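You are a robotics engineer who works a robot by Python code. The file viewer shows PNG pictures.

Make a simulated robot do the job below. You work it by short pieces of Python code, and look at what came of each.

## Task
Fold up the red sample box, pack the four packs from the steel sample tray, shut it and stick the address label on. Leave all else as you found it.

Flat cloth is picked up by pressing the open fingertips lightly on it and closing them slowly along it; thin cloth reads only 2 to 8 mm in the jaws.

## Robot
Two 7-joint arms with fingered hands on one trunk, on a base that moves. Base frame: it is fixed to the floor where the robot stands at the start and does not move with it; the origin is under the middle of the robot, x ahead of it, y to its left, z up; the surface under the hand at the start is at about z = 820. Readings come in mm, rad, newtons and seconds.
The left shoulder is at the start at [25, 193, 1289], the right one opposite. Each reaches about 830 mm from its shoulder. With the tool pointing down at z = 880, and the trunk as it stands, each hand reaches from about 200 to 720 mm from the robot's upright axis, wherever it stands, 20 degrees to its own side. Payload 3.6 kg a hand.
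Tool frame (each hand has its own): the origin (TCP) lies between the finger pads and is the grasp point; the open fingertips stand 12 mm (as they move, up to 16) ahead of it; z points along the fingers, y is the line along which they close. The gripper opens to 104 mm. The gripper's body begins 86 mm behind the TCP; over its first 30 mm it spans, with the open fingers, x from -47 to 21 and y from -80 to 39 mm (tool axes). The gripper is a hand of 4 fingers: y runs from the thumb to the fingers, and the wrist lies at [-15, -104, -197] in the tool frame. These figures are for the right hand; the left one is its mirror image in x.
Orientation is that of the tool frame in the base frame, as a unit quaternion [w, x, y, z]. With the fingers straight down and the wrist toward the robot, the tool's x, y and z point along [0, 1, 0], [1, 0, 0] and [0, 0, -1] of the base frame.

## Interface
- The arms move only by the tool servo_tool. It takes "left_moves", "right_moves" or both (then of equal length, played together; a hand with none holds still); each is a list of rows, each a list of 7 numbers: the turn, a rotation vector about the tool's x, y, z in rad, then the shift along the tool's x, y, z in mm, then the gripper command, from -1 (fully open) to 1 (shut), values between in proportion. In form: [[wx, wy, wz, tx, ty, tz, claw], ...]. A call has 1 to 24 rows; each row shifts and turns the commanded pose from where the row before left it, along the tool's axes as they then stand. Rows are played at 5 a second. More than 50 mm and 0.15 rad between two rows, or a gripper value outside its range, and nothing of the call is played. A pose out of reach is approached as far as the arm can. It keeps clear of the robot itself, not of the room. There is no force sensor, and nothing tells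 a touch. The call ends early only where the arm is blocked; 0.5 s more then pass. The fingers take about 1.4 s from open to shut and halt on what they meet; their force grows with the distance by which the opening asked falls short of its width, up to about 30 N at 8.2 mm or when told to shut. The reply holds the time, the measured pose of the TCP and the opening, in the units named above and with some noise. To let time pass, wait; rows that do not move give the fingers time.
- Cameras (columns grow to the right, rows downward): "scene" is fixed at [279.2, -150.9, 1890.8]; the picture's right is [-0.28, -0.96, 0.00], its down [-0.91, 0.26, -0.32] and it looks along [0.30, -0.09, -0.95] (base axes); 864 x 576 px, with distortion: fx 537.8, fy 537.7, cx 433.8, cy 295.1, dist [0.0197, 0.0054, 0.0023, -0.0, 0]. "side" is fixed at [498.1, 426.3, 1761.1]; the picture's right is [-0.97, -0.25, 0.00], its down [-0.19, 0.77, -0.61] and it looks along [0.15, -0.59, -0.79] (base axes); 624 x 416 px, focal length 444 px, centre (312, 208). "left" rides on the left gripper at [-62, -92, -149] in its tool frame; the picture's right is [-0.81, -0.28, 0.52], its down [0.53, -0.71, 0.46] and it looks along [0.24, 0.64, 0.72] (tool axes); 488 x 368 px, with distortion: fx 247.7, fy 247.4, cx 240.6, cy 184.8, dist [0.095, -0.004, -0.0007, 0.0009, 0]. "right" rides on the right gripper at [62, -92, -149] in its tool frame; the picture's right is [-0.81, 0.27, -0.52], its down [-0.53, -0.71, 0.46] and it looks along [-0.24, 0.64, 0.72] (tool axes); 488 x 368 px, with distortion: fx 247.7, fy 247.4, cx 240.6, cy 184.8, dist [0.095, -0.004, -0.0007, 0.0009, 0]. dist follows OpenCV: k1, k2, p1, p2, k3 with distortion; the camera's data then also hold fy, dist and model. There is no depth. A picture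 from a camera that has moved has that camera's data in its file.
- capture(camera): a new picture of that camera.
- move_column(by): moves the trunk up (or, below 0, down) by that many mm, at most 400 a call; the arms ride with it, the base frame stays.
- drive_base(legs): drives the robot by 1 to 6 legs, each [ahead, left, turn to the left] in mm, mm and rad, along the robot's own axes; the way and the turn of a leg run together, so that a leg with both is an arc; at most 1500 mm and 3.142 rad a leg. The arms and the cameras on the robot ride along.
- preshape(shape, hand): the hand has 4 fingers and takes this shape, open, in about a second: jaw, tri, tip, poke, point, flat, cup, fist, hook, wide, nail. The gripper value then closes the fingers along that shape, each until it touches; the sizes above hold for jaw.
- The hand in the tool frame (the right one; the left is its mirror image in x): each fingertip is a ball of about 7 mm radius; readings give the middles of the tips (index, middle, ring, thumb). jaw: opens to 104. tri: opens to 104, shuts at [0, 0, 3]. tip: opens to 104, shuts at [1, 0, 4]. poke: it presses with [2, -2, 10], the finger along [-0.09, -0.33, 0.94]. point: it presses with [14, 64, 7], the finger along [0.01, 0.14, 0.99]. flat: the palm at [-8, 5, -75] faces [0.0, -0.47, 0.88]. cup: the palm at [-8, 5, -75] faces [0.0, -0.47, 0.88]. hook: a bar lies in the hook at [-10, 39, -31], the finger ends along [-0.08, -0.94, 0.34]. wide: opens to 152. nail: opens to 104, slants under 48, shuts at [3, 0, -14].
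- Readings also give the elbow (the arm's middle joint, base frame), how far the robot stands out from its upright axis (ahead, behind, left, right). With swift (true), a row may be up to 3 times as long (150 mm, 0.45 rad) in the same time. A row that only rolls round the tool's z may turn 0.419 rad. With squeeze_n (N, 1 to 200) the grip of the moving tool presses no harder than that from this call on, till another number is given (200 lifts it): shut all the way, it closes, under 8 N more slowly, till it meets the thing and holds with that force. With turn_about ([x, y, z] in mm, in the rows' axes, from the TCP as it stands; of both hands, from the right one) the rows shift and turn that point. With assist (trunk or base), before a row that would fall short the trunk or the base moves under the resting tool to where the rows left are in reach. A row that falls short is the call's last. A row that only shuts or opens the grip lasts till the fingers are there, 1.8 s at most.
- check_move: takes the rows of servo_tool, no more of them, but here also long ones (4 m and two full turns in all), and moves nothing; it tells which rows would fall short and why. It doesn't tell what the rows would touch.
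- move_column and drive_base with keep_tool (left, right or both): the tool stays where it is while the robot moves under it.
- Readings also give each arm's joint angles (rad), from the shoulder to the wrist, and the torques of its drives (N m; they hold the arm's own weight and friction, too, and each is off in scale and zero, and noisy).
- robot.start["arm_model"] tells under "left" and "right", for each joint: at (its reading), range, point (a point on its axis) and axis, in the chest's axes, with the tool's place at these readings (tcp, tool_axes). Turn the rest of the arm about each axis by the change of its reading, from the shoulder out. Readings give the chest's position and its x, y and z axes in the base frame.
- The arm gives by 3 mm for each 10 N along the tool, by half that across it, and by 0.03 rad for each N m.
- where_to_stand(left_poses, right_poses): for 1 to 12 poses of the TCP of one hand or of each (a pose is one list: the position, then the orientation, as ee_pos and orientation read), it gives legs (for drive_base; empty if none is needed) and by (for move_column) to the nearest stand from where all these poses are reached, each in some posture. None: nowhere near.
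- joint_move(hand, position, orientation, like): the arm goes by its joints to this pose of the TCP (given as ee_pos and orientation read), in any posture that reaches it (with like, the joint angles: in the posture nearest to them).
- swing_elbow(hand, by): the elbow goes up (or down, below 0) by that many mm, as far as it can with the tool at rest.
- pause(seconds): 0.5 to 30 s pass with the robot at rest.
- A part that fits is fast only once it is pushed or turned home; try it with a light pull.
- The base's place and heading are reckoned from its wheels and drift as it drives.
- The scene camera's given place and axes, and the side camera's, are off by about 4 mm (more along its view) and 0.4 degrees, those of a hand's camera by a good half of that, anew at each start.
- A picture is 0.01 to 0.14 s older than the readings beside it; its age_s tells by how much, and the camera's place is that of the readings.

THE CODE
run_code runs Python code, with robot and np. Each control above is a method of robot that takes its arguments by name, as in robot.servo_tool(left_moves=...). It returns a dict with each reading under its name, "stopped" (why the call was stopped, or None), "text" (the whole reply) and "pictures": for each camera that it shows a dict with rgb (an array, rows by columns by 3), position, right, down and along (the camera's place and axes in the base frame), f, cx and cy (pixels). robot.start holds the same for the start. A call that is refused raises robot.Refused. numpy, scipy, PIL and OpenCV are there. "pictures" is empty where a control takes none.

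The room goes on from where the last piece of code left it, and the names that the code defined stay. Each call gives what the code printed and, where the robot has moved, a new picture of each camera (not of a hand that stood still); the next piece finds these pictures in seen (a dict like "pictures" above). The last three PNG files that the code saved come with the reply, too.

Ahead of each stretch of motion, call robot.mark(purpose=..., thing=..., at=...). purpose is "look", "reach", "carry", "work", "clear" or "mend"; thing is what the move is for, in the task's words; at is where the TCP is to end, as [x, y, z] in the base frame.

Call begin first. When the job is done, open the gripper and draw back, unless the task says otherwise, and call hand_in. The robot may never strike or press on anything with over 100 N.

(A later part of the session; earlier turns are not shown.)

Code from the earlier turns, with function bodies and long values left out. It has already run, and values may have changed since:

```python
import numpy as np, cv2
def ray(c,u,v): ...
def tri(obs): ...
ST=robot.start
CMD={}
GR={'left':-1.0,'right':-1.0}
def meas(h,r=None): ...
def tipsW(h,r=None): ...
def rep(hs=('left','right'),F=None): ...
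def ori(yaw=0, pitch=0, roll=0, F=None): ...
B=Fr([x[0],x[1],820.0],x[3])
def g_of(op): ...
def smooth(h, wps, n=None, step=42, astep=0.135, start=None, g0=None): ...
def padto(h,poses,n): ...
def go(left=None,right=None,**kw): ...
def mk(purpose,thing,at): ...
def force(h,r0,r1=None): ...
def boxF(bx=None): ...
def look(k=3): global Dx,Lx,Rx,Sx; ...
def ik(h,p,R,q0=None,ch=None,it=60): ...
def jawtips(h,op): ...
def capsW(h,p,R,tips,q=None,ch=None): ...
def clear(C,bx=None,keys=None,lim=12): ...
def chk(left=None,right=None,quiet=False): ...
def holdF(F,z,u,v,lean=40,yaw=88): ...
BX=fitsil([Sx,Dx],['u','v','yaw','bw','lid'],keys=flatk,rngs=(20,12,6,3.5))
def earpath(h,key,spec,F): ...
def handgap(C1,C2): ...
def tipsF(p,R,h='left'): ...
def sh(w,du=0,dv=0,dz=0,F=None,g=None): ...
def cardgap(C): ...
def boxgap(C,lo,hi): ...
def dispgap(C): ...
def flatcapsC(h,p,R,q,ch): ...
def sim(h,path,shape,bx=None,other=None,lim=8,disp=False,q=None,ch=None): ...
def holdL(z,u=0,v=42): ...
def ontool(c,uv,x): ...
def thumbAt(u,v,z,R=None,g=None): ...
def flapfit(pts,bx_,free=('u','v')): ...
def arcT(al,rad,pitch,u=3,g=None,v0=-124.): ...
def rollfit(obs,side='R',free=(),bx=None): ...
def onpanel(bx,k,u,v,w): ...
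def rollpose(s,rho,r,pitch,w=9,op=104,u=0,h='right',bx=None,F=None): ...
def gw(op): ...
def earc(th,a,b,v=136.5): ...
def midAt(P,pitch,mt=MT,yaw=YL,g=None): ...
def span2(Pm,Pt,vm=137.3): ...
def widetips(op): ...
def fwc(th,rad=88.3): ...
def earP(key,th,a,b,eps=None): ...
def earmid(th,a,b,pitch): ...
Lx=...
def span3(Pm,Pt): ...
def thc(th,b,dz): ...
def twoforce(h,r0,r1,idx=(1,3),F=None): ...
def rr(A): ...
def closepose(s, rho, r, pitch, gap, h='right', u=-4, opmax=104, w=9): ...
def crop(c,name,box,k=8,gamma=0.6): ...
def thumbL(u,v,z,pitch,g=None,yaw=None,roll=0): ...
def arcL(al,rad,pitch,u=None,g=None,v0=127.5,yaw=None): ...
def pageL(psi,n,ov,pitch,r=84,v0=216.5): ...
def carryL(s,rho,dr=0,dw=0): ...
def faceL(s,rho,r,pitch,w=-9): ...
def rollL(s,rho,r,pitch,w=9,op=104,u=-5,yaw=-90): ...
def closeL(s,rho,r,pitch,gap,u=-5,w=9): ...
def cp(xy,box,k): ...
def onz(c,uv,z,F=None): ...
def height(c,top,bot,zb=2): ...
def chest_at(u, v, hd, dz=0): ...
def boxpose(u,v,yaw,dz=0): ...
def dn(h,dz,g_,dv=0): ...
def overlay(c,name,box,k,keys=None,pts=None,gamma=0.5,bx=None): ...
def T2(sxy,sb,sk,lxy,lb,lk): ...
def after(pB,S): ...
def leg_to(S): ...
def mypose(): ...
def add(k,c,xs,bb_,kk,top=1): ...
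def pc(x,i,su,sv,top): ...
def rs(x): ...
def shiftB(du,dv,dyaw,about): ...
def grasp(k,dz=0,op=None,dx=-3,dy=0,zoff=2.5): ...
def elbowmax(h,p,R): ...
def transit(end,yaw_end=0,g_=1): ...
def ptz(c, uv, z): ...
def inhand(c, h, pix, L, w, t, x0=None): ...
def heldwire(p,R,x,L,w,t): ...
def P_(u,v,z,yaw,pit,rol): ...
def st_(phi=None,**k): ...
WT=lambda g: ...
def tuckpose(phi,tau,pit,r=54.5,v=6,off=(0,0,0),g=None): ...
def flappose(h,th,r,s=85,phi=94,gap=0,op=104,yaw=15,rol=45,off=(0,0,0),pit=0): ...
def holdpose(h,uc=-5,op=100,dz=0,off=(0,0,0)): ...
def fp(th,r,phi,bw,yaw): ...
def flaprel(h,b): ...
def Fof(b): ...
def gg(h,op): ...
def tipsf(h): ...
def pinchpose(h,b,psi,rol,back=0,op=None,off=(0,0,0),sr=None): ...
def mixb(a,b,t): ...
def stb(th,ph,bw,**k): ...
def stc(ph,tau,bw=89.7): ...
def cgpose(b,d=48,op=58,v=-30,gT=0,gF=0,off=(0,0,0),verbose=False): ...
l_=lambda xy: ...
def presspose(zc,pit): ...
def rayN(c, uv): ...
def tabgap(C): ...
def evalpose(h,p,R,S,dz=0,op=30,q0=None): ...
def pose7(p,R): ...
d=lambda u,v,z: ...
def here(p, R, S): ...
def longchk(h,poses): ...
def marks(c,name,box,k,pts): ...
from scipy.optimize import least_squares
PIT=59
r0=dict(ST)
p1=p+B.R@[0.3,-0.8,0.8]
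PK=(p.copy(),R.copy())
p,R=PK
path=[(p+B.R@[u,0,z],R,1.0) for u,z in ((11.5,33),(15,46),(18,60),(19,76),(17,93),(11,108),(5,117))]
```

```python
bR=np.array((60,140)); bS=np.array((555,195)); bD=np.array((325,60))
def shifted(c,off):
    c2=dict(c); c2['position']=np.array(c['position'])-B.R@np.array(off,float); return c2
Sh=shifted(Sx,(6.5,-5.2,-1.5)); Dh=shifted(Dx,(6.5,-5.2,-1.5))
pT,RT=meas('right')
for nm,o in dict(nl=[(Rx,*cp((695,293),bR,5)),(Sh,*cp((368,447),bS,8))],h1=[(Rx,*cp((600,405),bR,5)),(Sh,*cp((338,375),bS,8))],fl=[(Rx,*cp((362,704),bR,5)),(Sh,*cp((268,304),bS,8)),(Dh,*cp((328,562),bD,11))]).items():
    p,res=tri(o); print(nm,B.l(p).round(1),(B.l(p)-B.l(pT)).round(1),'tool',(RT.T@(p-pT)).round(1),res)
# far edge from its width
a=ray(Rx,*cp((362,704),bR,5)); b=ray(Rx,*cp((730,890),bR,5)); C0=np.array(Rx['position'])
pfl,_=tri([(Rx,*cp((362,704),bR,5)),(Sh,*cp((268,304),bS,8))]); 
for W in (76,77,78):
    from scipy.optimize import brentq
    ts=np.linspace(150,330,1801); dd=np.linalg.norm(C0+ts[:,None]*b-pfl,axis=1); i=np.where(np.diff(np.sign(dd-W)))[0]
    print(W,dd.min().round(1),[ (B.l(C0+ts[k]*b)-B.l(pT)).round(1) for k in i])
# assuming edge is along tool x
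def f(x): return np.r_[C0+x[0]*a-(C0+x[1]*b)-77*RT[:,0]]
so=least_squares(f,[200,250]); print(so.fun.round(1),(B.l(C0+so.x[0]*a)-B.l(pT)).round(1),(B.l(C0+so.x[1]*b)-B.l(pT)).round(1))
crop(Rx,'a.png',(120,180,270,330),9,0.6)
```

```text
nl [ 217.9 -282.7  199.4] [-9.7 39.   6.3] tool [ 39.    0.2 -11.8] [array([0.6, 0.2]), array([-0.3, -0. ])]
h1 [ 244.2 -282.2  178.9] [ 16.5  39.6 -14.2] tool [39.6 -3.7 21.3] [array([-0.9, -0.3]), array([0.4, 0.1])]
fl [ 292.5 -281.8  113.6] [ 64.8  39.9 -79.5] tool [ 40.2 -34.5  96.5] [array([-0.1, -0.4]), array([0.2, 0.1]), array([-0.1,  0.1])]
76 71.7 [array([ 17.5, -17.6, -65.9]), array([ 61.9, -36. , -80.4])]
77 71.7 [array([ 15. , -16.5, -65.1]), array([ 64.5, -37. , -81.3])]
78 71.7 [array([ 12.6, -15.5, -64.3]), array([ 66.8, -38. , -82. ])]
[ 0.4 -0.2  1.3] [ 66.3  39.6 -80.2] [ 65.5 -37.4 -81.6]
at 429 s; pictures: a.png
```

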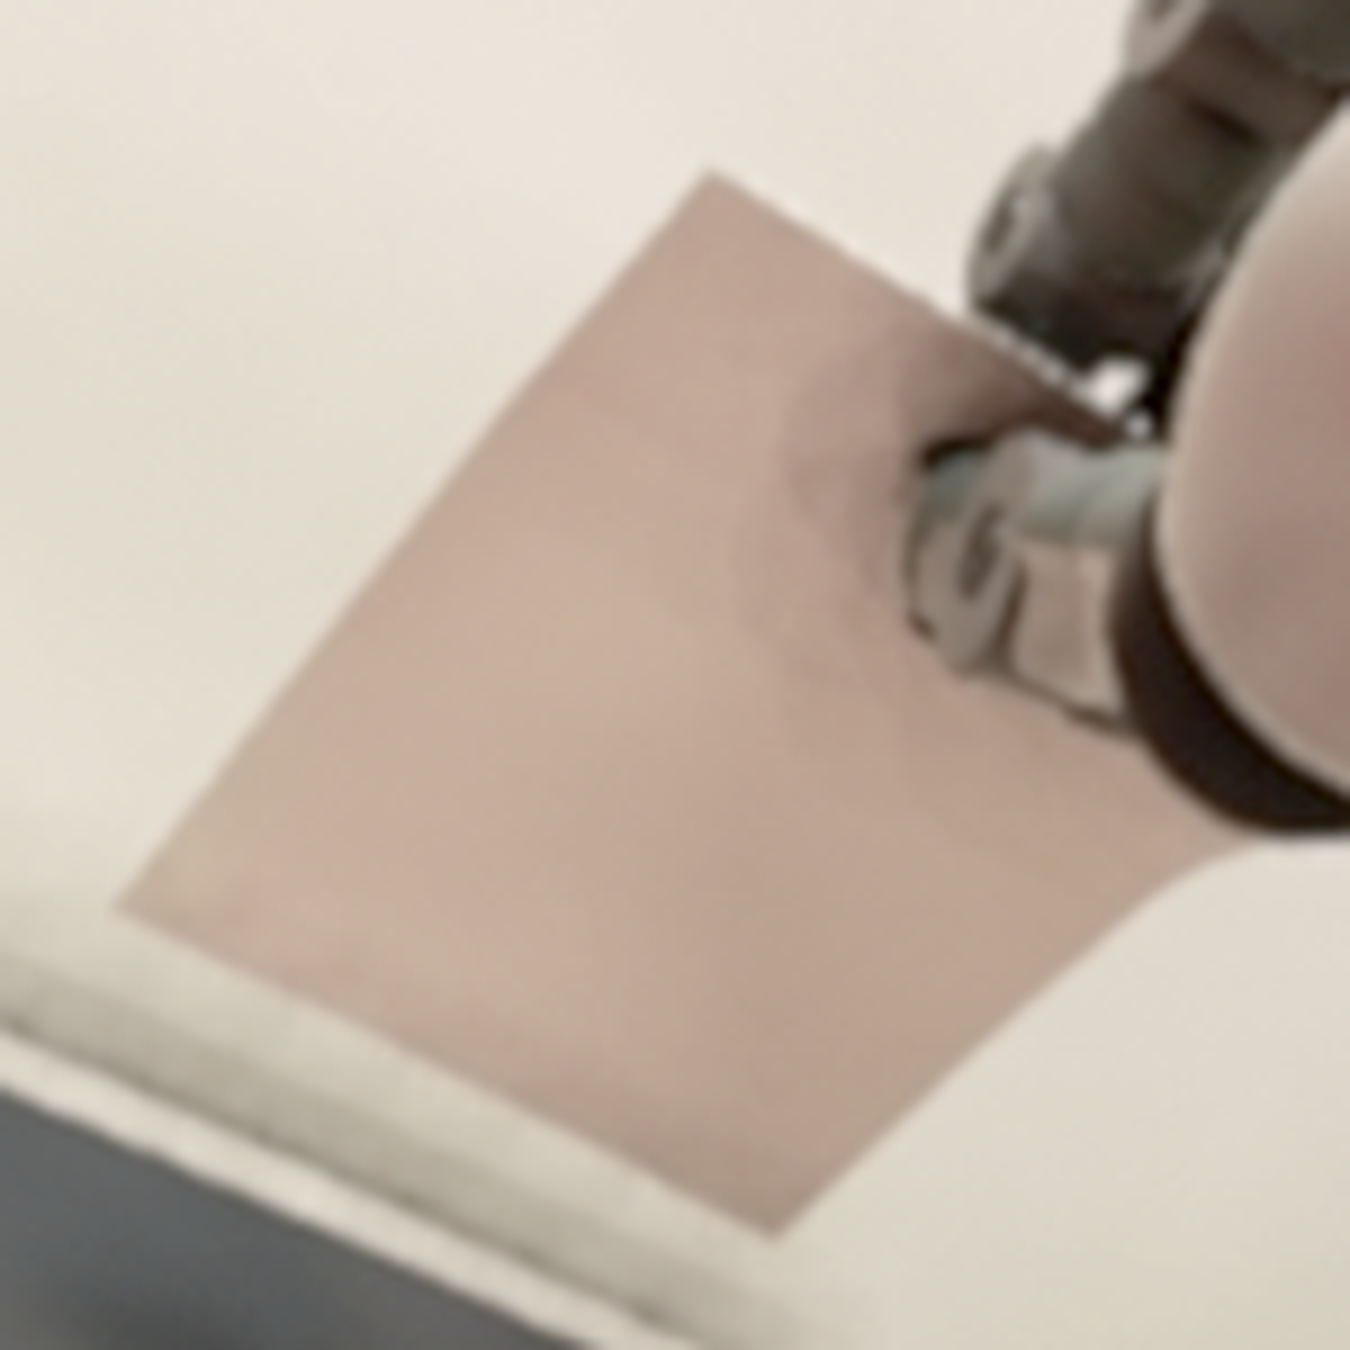

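```python
Fb=boxF()
ZL=84.5; VL=-20.3; UF=57.5
def layP(z,du=0,dv=0,dyaw=0):
    H=z-14.2-ZL; hor=16.5+np.sqrt(81.3**2-min(H,65.3)**2)-(0.7 if H<18 else 0)
    return P_(UF-hor+du,VL-1.3+dv,z,dyaw,PIT,0)
TL=np.array([[-5.7,39.6,4.0],[11.2,40.5,4.2],[27.8,39.9,0.2],[-0.5,-40.7,2.9]])
def leftP(u,v,z,yaw=-68,pit=-12,rol=0):
    R=ori(yaw,pit,rol,Fb); return Fb.w([u,v,z])-R@TL[:2].mean(0),R
rw=[(B.w([185,-170,200]),ori(-1,PIT,0),1.0),(*P_(30,-120,198,0,PIT,0),1.0),(*layP(178),1.0)]
lw=[(*leftP(-20,40,152,-10),None),(*leftP(42,75,150),None)]
nr=len(smooth('right',rw)); pr=smooth('right',rw,n=nr+1); pl=smooth('left',lw); print(len(pr),len(pl))
pl=padto('left',pl,len(pr))
ql=qr=None
def gapLR(pl_,pr_,ql=None,qr=None,opR=1):
    ql,el=ik('left',pl_[0],pl_[1],ql); qr,er=ik('right',pr_[0],pr_[1],qr)
    CL=capsW('left',pl_[0],pl_[1],TL,ql); CR=capsW('right',pr_[0],pr_[1],jawtips('right',opR),qr)
    print(Fb.l(pl_[0]).round(0),Fb.l(pr_[0]).round(0),'ik',round(el),round(er),'qL',ql[[3,4,5,6]].round(1),'qR',qr[[1,3,5]].round(2),'gap',handgap(CL,CR),'L',clear(CL,BX,lim=8),'R',clear(CR,BX,lim=12),'card',cardgap(CL)[0])
    return ql,qr
for a,b in zip(pl,pr): ql,qr=gapLR(a,b,ql,qr)
print('lay')
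seqR=[layP(164),layP(140),layP(118),layP(118),P_(-66,-22,125,0,PIT,0),P_(-75,-120,165,5,50,0),P_(-75,-120,165,5,50,0)]
seqL=[leftP(42,75,150),leftP(42,50,135),leftP(42,20,120),leftP(42,-20,91),leftP(42,-20,91),leftP(0,-20,91),leftP(-42,-20,91)]
for a,b in zip(seqL,seqR): ql,qr=gapLR(a,b,ql,qr,14)
chk(left=pl[1::2]+[(*x,GR['left']) for x in seqL],right=pr[1::2]+[(*x,1.0) for x in seqR])
```

```text
18 14
[-86. -62. 152.] [ 226. -588.  195.] ik 0 0 qL [ 1.9  0.7 -1.5  1.4] qR [1.46 1.38 1.04] gap (285, 'upper', 'upper') L {} R {} card 336
[-82. -31. 156.] [ 215. -552.  197.] ik 0 0 qL [ 1.9  0.8 -1.4  1.2] qR [1.46 1.52 1.08] gap (285, 'upper', 'upper') L {} R {} card 326
[-77.  -3. 160.] [ 204. -517.  199.] ik 0 0 qL [ 1.9  0.9 -1.3  1. ] qR [1.45 1.64 1.13] gap (285, 'upper', 'upper') L {} R {} card 318
[-71.  21. 163.] [ 191. -482.  200.] ik 0 0 qL [ 1.8  1.  -1.2  0.8] qR [1.43 1.74 1.19] gap (285, 'upper', 'upper') L {} R {} card 309
[-62.  39. 164.] [ 177. -447.  200.] ik 0 0 qL [ 1.7  1.1 -1.2  0.6] qR [1.39 1.82 1.26] gap (285, 'upper', 'upper') L {} R {} card 299
[-52.  50. 164.] [ 162. -413.  200.] ik 0 0 qL [ 1.7  1.1 -1.1  0.3] qR [1.33 1.9  1.33] gap (285, 'upper', 'upper') L {} R {} card 288
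[-41.  61. 164.] [ 147. -379.  200.] ik 0 0 qL [ 1.6  1.2 -1.1  0.1] qR [1.26 1.95 1.4 ] gap (285, 'upper', 'upper') L {} R {} card 277
[-31.  70. 164.] [ 131. -344.  200.] ik 0 0 qL [ 1.4  1.3 -1.1 -0.1] qR [1.18 1.99 1.47] gap (285, 'upper', 'upper') L {} R {} card 267
[-20.  79. 164.] [ 116. -310.  200.] ik 0 0 qL [ 1.3  1.4 -1.1 -0.4] qR [1.09 2.02 1.53] gap (271, 'i1', 'cam') L {} R {} card 257
[-10.  88. 164.] [ 100. -276.  200.] ik 0 0 qL [ 1.2  1.5 -1.2 -0.6] qR [0.99 2.03 1.6 ] gap (249, 'i1', 'cam') L {} R {} card 248
[  1.  95. 164.] [  84. -242.  199.] ik 0 0 qL [ 1.1  1.6 -1.2 -0.8] qR [0.88 2.02 1.66] gap (230, 'i1', 'cam') L {} R {} card 240
[ 11. 102. 163.] [  69. -208.  199.] ik 0 0 qL [ 0.9  1.6 -1.3 -1. ] qR [0.77 2.   1.71] gap (215, 'i1', 'cam') L {} R {} card 232
[ 21. 107. 163.] [  54. -174.  199.] ik 0 0 qL [ 0.7  1.7 -1.3 -1.3] qR [0.66 1.95 1.75] gap (202, 'i1', 'i2') L {} R {} card 226
[ 25. 110. 162.] [  39. -140.  198.] ik 0 0 qL [ 0.5  1.7 -1.4 -1.4] qR [0.54 1.9  1.79] gap (169, 'i1', 'i2') L {} R {} card 223
[ 25. 110. 162.] [  24. -106.  197.] ik 0 0 qL [ 0.5  1.7 -1.4 -1.4] qR [0.42 1.82 1.82] gap (135, 'i1', 'i2') L {} R {} card 223
[ 25. 110. 162.] [ 11. -72. 191.] ik 0 0 qL [ 0.5  1.7 -1.4 -1.4] qR [0.31 1.71 1.83] gap (102, 'i1', 'i2') L {} R {} card 223
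[ 25. 110. 162.] [ -2. -37. 182.] ik 0 0 qL [ 0.5  1.7 -1.4 -1.4] qR [0.19 1.58 1.83] gap (72, 'i1', 'i2') L {} R {} card 223
[ 25. 110. 162.] [ -7. -22. 178.] ik 0 0 qL [ 0.5  1.7 -1.4 -1.4] qR [0.13 1.51 1.82] gap (61, 'i1', 'i2') L {} R {} card 223
lay
[ 25. 110. 162.] [ -7. -22. 164.] ik 0 0 qL [ 0.5  1.7 -1.4 -1.4] qR [0.12 1.46 1.81] gap (60, 'i1', 'i2') L {} R {} card 223
[ 25.  85. 147.] [-29. -22. 140.] ik 0 0 qL [ 0.6  1.6 -1.3 -1.3] qR [0.09 1.4  1.83] gap (57, 'i1', 'i2') L {} R {} card 221
[ 25.  55. 132.] [-38. -22. 118.] ik 0 0 qL [ 0.7  1.6 -1.3 -1.2] qR [0.06 1.32 1.83] gap (53, 'i2', 'i2') L {} R {'lid/t1': 3, 'lid/t2': 4, 'tuck/t1': 7, 'tuck/t2': 8} card 219
[ 25.  15. 103.] [-38. -22. 118.] ik 0 0 qL [ 0.7  1.6 -1.2 -1.2] qR [0.06 1.32 1.83] gap (48, 'i1', 'm2') L {'lid/i2': -4, 'lid/m2': -4, 'lid/r2': 0} R {'lid/t1': 3, 'lid/t2': 4, 'tuck/t1': 7, 'tuck/t2': 8} card 214
[ 25.  15. 103.] [-66. -22. 125.] ik 0 0 qL [ 0.7  1.6 -1.2 -1.2] qR [0.04 1.37 1.89] gap (73, 't0', 'i2') L {'lid/i2': -4, 'lid/m2': -4, 'lid/r2': 0} R {} card 214
[-17.  15. 103.] [ -75. -120.  165.] ik 0 0 qL [ 1.1  1.5 -1.2 -1. ] qR [0.43 2.03 1.94] gap (80, 'i1', 'i2') L {'lid/i2': -5, 'lid/m2': -5, 'lid/r2': -1} R {} card 251
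[-59.  15. 103.] [ -75. -120.  165.] ik 0 0 qL [ 1.4  1.5 -1.2 -0.9] qR [0.43 2.03 1.94] gap (64, 'i1', 'i2') L {'lid/i2': -6, 'lid/m2': -6, 'lid/r2': -1} R {} card 290
every row is in reach
at 429 s; pictures: scene, side
```

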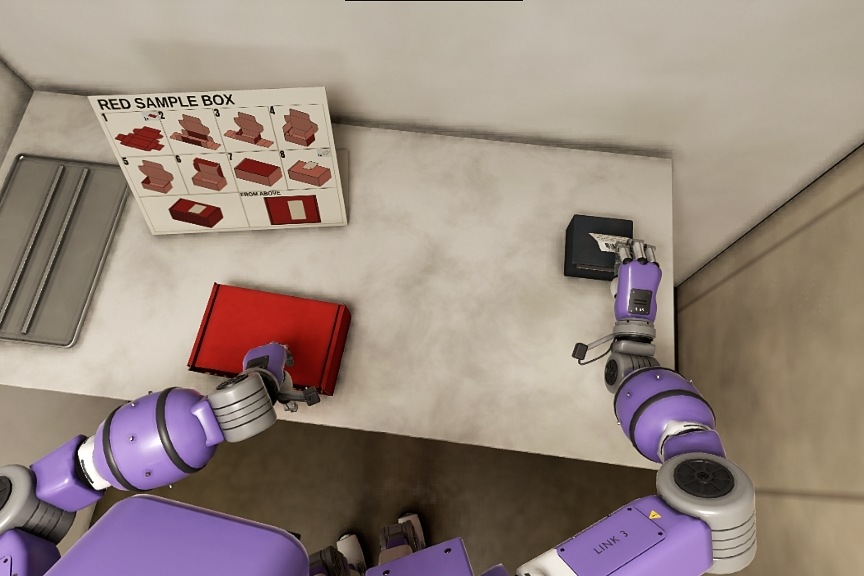

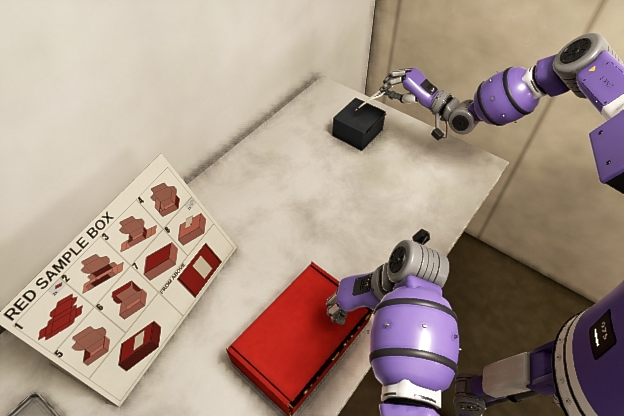

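```python
LY=-60
rw=[(B.w([185,-170,200]),ori(-1,PIT,0),1.0),(*P_(30,-120,198,0,PIT,0),1.0),(*layP(182),1.0)]
lw=[(*leftP(-20,35,148,-10),None),(*leftP(32,70,138,LY),None)]
pr=smooth('right',rw,n=18); pl=padto('left',smooth('left',lw),len(pr))
ql=qr=None
for a,b in list(zip(pl,pr))[::4]+[(pl[-1],pr[-1])]: ql,qr=gapLR(a,b,ql,qr)
if chk(left=pl,right=pr):
    mk('carry','address label',pr[-1][0])
    go(left=pl,right=pr)
rep(['left','right'],Fb); look()
crop(Sx,'a.png',(170,250,380,420),5,0.8)
crop(Lx,'b.png',(0,0,488,368),3,0.8)
crop(Rx,'c.png',(0,100,360,368),4,0.8)
```

```text
[-86. -63. 152.] [ 226. -588.  195.] ik 0 0 qL [ 1.9  0.7 -1.5  1.4] qR [1.46 1.38 1.04] gap (285, 'upper', 'upper') L {} R {} card 336
[-63.  33. 160.] [ 177. -447.  200.] ik 0 0 qL [ 1.7  1.  -1.2  0.6] qR [1.39 1.82 1.26] gap (285, 'upper', 'upper') L {} R {} card 298
[-24.  77. 158.] [ 116. -311.  200.] ik 0 0 qL [ 1.3  1.4 -1.1 -0.3] qR [1.09 2.02 1.54] gap (268, 'i1', 'cam') L {} R {} card 257
[ 10. 102. 150.] [  54. -175.  199.] ik 0 0 qL [ 0.8  1.6 -1.3 -1.1] qR [0.66 1.96 1.76] gap (198, 'i1', 'cam') L {} R {} card 227
[ 10. 102. 150.] [ -2. -37. 185.] ik 0 0 qL [ 0.8  1.6 -1.3 -1.1] qR [0.19 1.59 1.84] gap (66, 'i1', 'i2') L {} R {} card 227
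[ 10. 102. 150.] [ -7. -22. 182.] ik 0 0 qL [ 0.8  1.6 -1.3 -1.1] qR [0.14 1.53 1.83] gap (54, 'i1', 'i2') L {} R {} card 227
every row is in reach
left tcp [ 10.1 102.3 149.3] err [-0.3  0.5 -1. ] rot [-0.2  0.  -0.1] open 66.4 wide
   tips [[24.1, 66.6, 137.3], [39.2, 74.3, 136.9], [53.7, 82.3, 140.8], [-10.4, 137.1, 154.8]] tool [[-5.7, 39.6, 4.0], [11.2, 40.5, 4.2], [27.8, 39.9, 0.2], [-0.5, -40.7, 2.9]]
   q [1.436, 0.293, -1.333, 0.817, 1.653, -1.264, -1.103] tau [18.71, 0.18, 5.08, 2.78, 0.56, 0.14, 0.08] elb [-290.  139.  399.]
right tcp [ -8.4 -20.9 181.6] err [-0.9  0.7 -0.4] rot [-0.1 -0.1 -0.1] open 1.4 jaw
   tips [[-4.3, -15.1, 183.6], [-4.0, -31.9, 183.5], [-8.6, -47.7, 182.8], [-10.2, -20.4, 174.1]] tool [[5.8, 3.8, 2.5], [-11.0, 3.9, 2.8], [-26.8, 0.9, -0.7], [0.5, -7.4, 2.3]]
   q [0.661, 0.105, -1.257, 1.527, 1.965, 1.703, -1.607] tau [11.42, -3.27, 2.84, 5.57, -0.91, 0.06, 0.09] elb [-208. -323.  212.]
t 433.3 base [98.5, 71.1, 0.031] chest [93.6, 71.8, 1308.0] [0.9857, 0.0313, -0.1654]
at 433 s; pictures: scene, right, left, side, a.png, b.png, c.png
```

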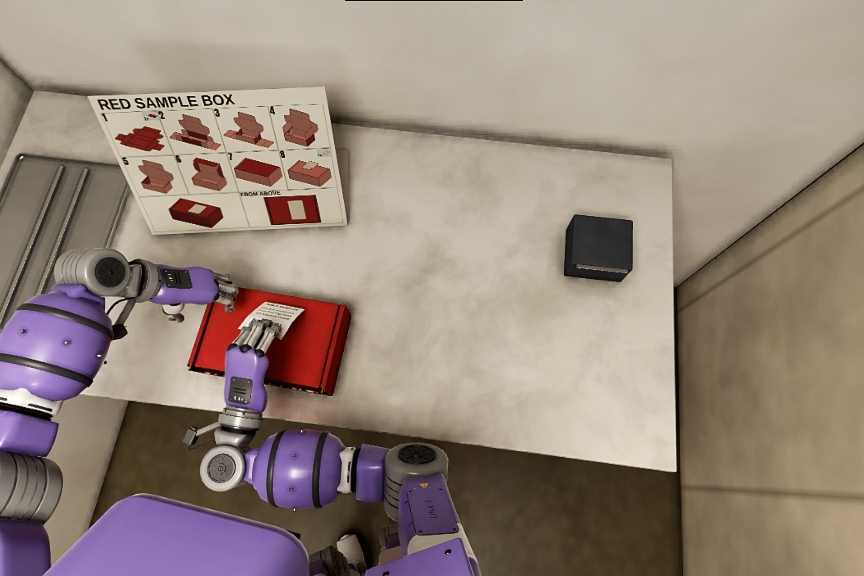

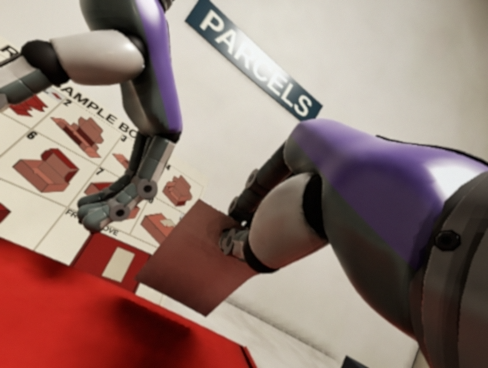

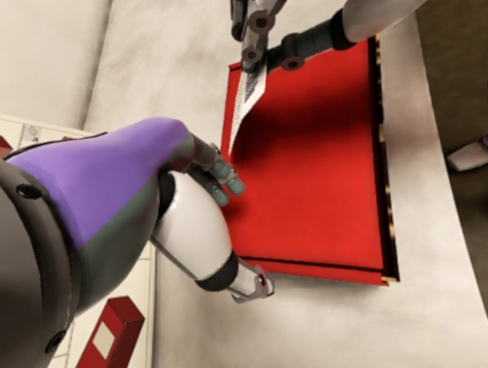

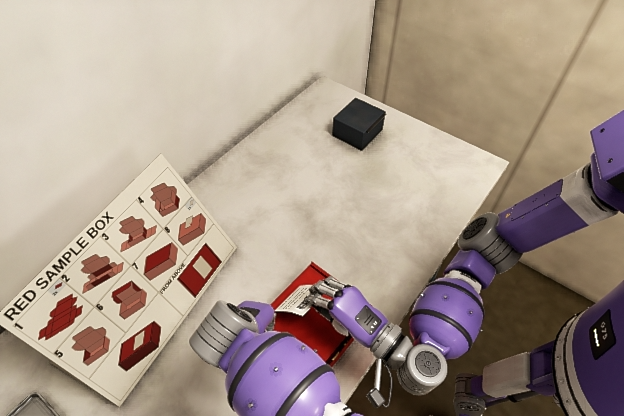

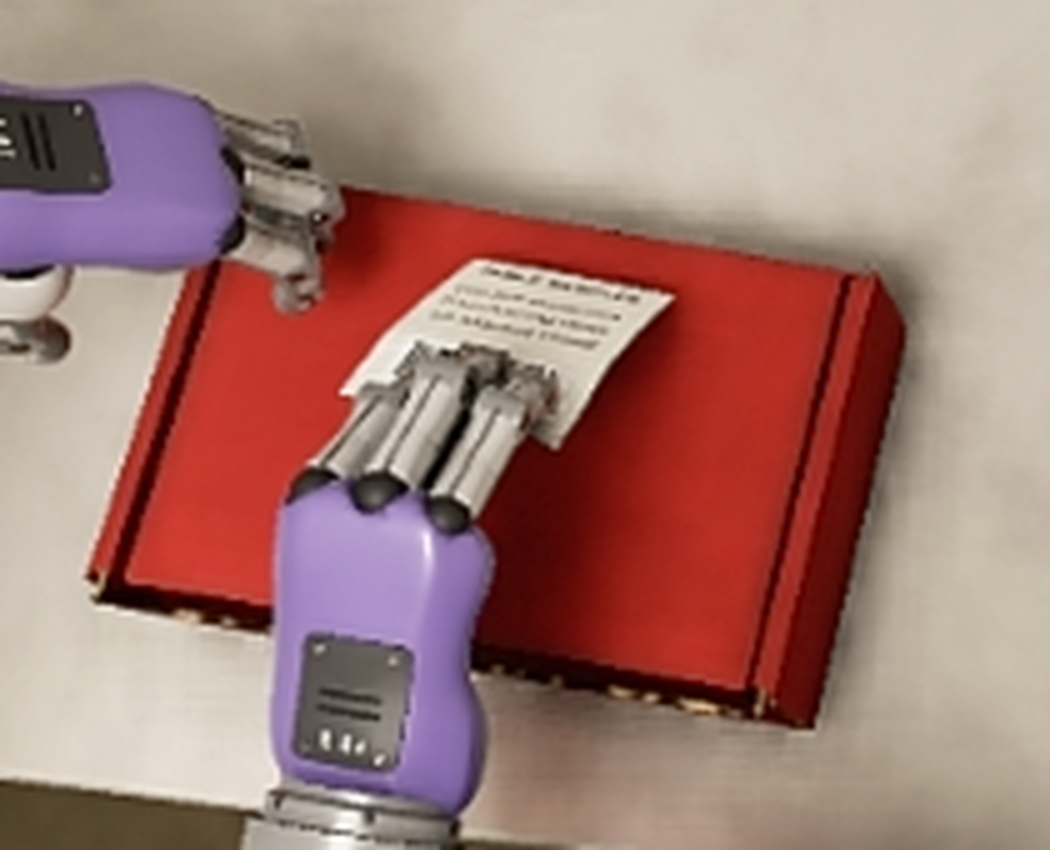

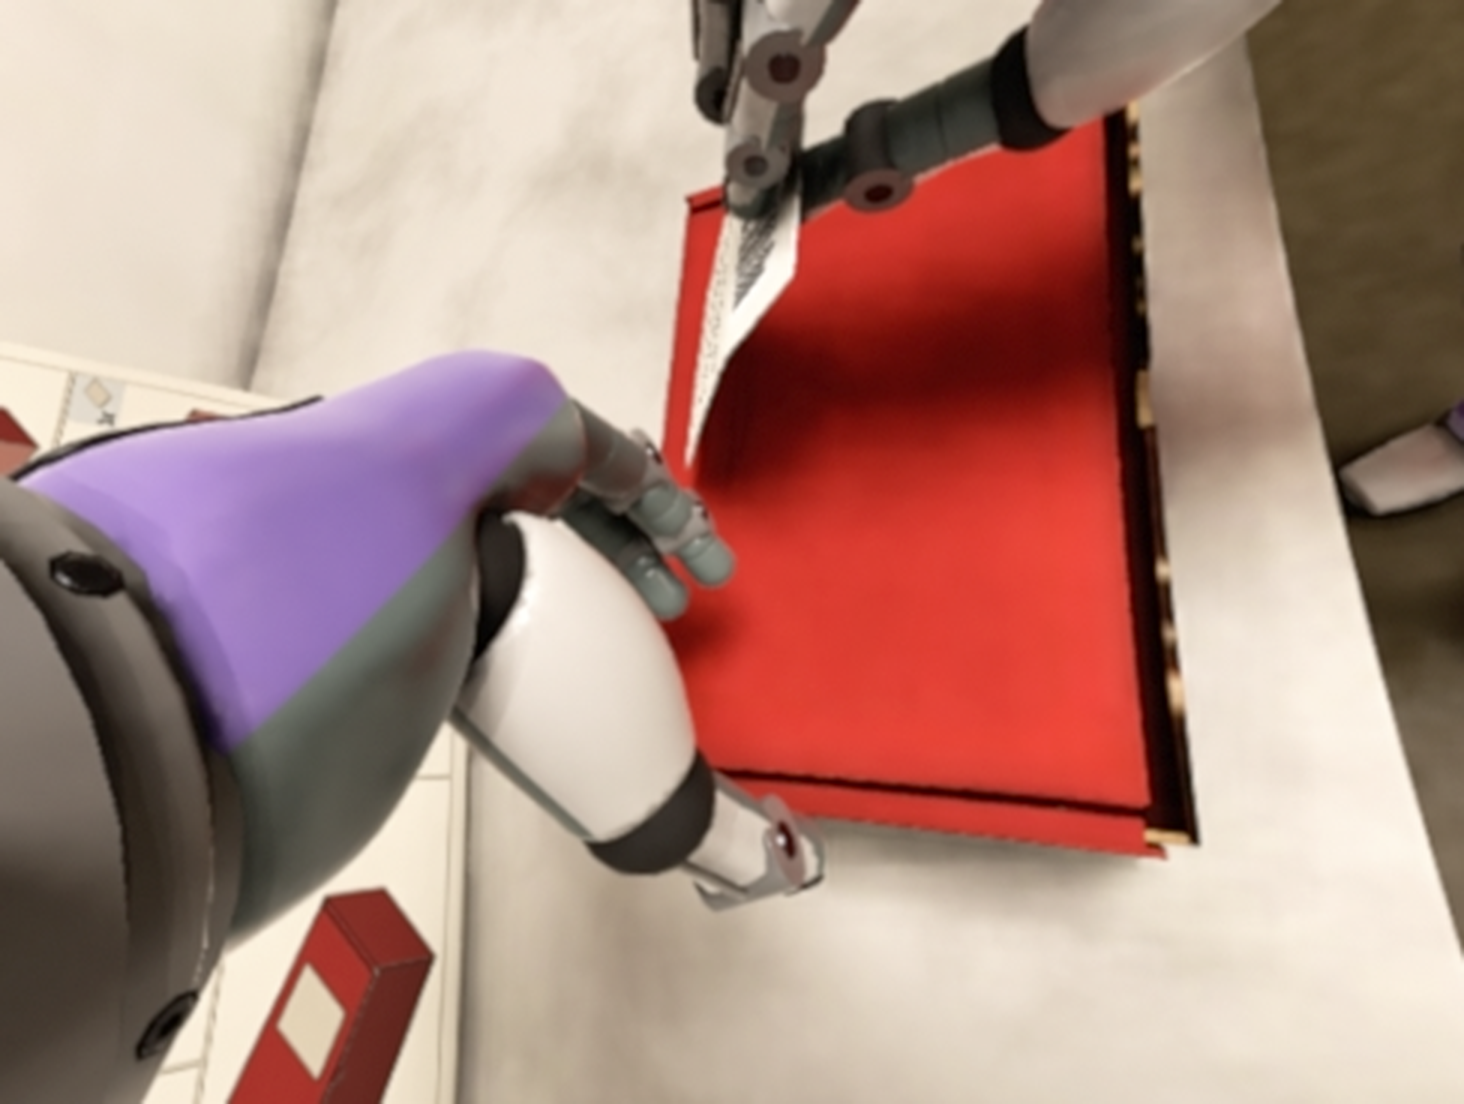

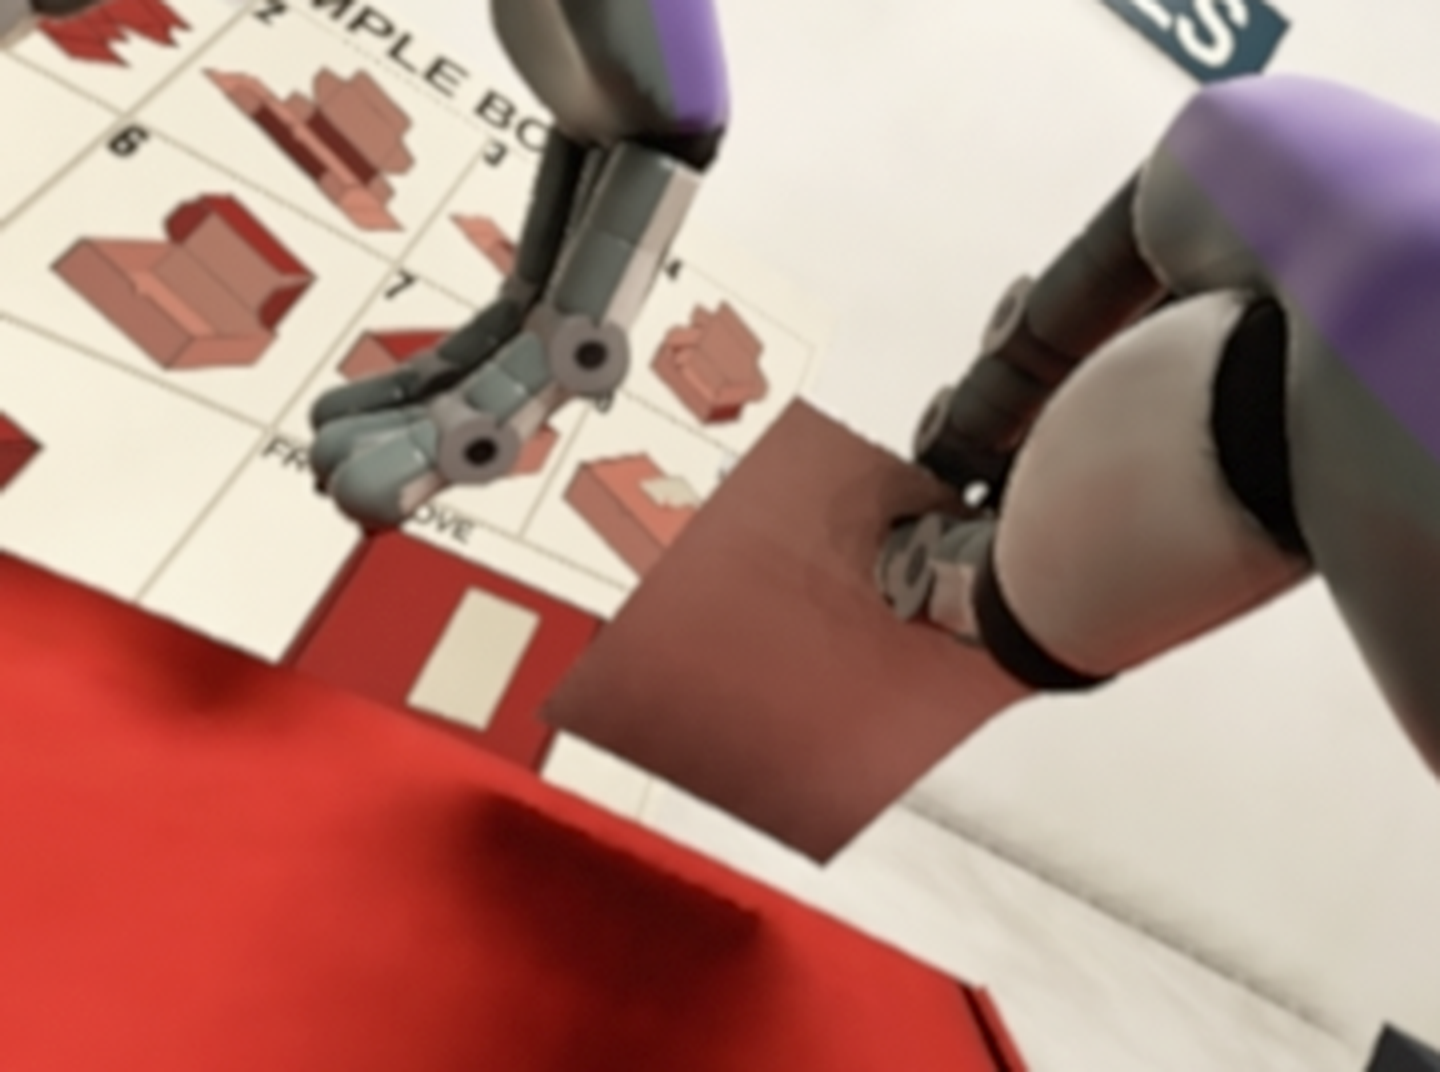

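```python
b=np.array((170,250)); bL=np.array((0,0)); bRr=np.array((0,100))
fl_s=cp((472,258),b,5); fr_s=cp((678,293),b,5)
for nm,o in dict(fl=[(Sx,*fl_s),(Rx,*cp((535,716),bRr,4)),(Lx,*cp((689,470),bL,3))],fr=[(Sx,*fr_s),(Rx,*cp((823,867),bRr,4))],nl=[(Sx,*cp((340,392),b,5)),(Rx,*cp((797,396),bRr,4)),(Lx,*cp((796,275),bL,3))]).items():
    p,res=tri(o); print(nm,Fb.l(p).round(1),res)
# box corners in the scene picture at lid height
cor=dict(sideR_back=(876,272),lid_br=(845,277),lid_fr=(748,686),lid_fl=(124,580),sideL_front=(86,577),sideR_front=(775,692),fwL=(92,603),fwR=(770,722))
for k,v in cor.items(): print(k,Fb.l(B.w(onz(Sx,cp(v,b,5),84.5))).round(1))
print('left cam')
for k,v in dict(lid_fl=(1146,805),sideL_front=(1166,857),fwL=(1198,843),sideR_back=(686,199)).items(): print(k,Fb.l(B.w(onz(Lx,cp(v,bL,3),84.5))).round(1))
p,res=tri([(Sx,*cp((876,272),b,5)),(Rx,*cp((985,986),bRr,4)),(Lx,*cp((686,199),bL,3))]); print('sideR_back',Fb.l(p).round(1),res)
crop(Sx,'a.png',(225,285,325,355),12,1.0)
crop(Dx,'b.png',(255,255,365,345),10,1.0)
```

```text
fl [ 57.8  16.1 102.8] [array([-0.1,  0.2]), array([-1.8,  0.4]), array([-0.7, -1.2])]
fr [ 59.4 -62.4 100.5] [array([-0.4, -0.3]), array([0.5, 0.9])]
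nl [-17.5  14.8 186.7] [array([-0.4,  0.2]), array([-1.1,  1.1]), array([-0.9, -1.6])]
sideR_back [  84.5 -131.    84.5]
lid_br [  80.5 -119.8   84.5]
lid_fr [ -78.  -121.5   84.5]
lid_fl [-80.1 114.8  84.5]
sideL_front [-81.4 128.9  84.5]
sideR_front [ -78.4 -131.8   84.5]
fwL [-90.3 123.6  84.5]
fwR [ -89.3 -132.6   84.5]
left cam
lid_fl [-78.1 121.   84.5]
sideL_front [-81.  132.6  84.5]
fwL [-87.8 128.5  84.5]
sideR_back [  83.5 -125.6   84.5]
sideR_back [  85.3 -129.8   83.1] [array([-0.4, -0.3]), array([-1. ,  1.6]), array([-0.4, -1.5])]
at 433 s; pictures: a.png, b.png
```

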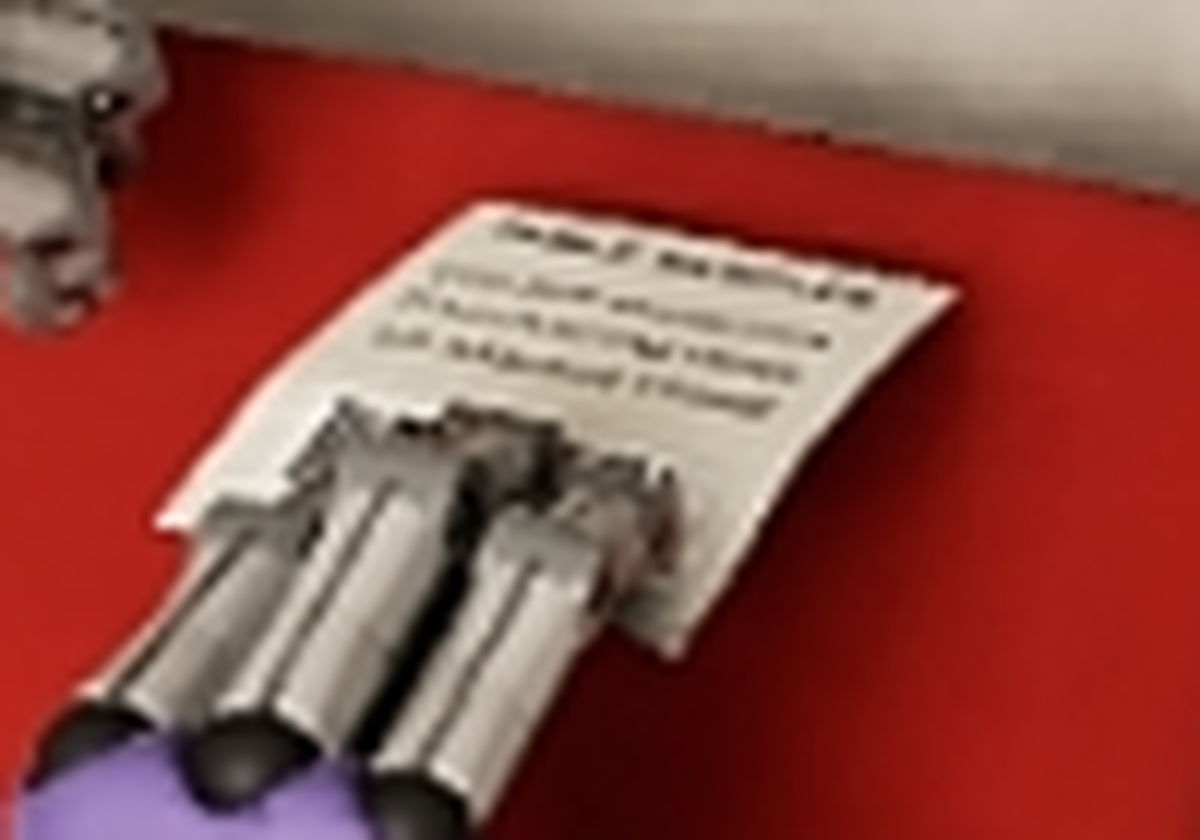

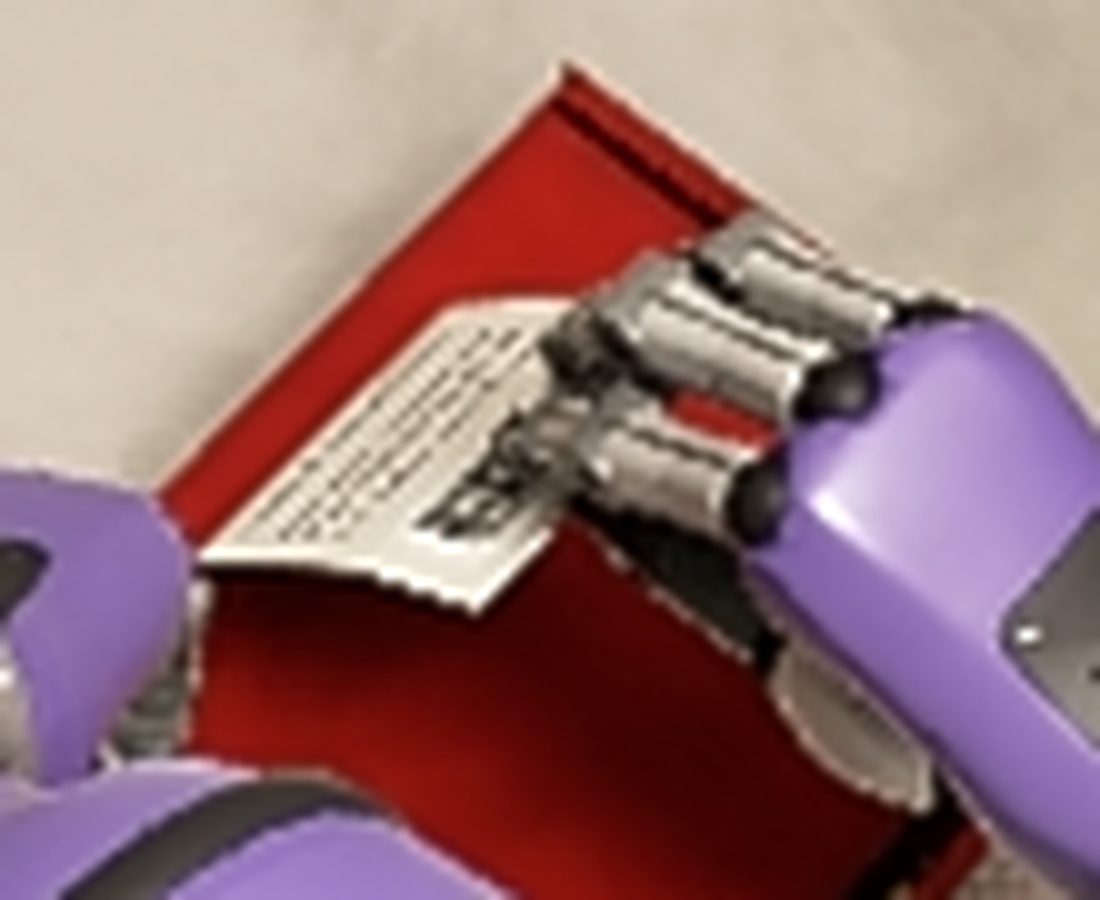

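```python
zs=(176,169,163.5,158,151,143,135,128,123,120,119)
pr=[(*layP(z,du=0.3,dv=0.3),1.0) for z in zs]
pl=smooth('left',[(*leftP(38,45,130,LY),None),(*leftP(40,-2,112,LY),None)],n=len(pr))
pl=pl[:len(pr)]
ql=qr=None
for a,b_ in list(zip(pl,pr))[::2]: ql,qr=gapLR(a,b_,ql,qr)
r0=dict(ST)
if chk(left=pl,right=pr):
    mk('carry','address label',pr[-1][0])
    go(left=pl,right=pr)
rep(['left','right'],Fb); look()
crop(Sx,'a.png',(170,250,380,420),5,0.8)
crop(Lx,'b.png',(100,0,488,330),3,0.8)
crop(Rx,'c.png',(0,100,360,368),4,0.8)
```

```text
[ 12.  98. 149.] [ -7. -21. 176.] ik 0 0 qL [ 0.8  1.6 -1.3 -1.1] qR [0.1 1.5 1.7] gap (50, 'i1', 'i2') L {} R {} card 226
[ 15.  83. 145.] [ -8. -21. 164.] ik 0 0 qL [ 0.8  1.6 -1.2 -1.1] qR [0.09 1.46 1.69] gap (40, 'i1', 'i2') L {} R {} card 224
[ 18.  69. 140.] [-21. -21. 151.] ik 0 0 qL [ 0.9  1.6 -1.2 -1. ] qR [0.08 1.43 1.71] gap (44, 'i1', 'i2') L {} R {} card 222
[ 19.  55. 134.] [-31. -21. 135.] ik 0 0 qL [ 0.9  1.6 -1.2 -1. ] qR [0.06 1.38 1.72] gap (50, 'i2', 'i2') L {} R {} card 222
[ 19.  40. 129.] [-36. -21. 123.] ik 0 0 qL [ 0.9  1.6 -1.2 -1. ] qR [0.04 1.34 1.72] gap (50, 'i2', 'i2') L {} R {} card 222
[ 18.  30. 124.] [-37. -21. 119.] ik 0 0 qL [ 0.9  1.6 -1.2 -0.9] qR [0.04 1.32 1.72] gap (48, 'i2', 'i2') L {} R {'lid/t1': 10, 'lid/t2': 11} card 222
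every row is in reach
left tcp [ 17.5  30.2 122.3] err [-1.   0.4 -2. ] rot [-0.1 -0.  -0.1] open 66.4 wide
   tips [[31.4, -5.5, 110.2], [46.5, 2.2, 109.8], [61.0, 10.3, 113.8], [-3.1, 65.0, 127.9]] tool [[-5.7, 39.6, 4.0], [11.2, 40.5, 4.2], [27.8, 39.9, 0.2], [-0.5, -40.7, 2.9]]
   q [1.395, 0.215, -1.403, 0.902, 1.607, -1.161, -0.948] tau [18.26, -0.76, 5.72, 2.6, 0.46, 0.29, 0.07] elb [-281.  122.  387.]
right tcp [-37.5 -21.  117.3] err [-0.1  0.3 -1.7] rot [-0.1 -0.1 -0.1] open 0.5 jaw
   tips [[-33.4, -15.2, 119.3], [-32.5, -31.8, 118.5], [-37.7, -47.7, 118.5], [-39.1, -21.5, 110.8]] tool [[5.8, 3.8, 2.5], [-10.8, 3.6, 3.8], [-26.8, 0.9, -0.7], [-0.5, -6.4, 2.0]]
   q [0.586, 0.038, -1.314, 1.323, 1.908, 1.716, -1.429] tau [10.16, -3.75, 2.24, 5.55, -0.85, 0.17, -0.03] elb [-236. -315.  201.]
t 435.8 base [98.5, 71.1, 0.031] chest [93.4, 71.8, 1308.2] [0.9859, 0.0313, -0.1643]
at 436 s; pictures: scene, right, left, side, a.png, b.png, c.png
```

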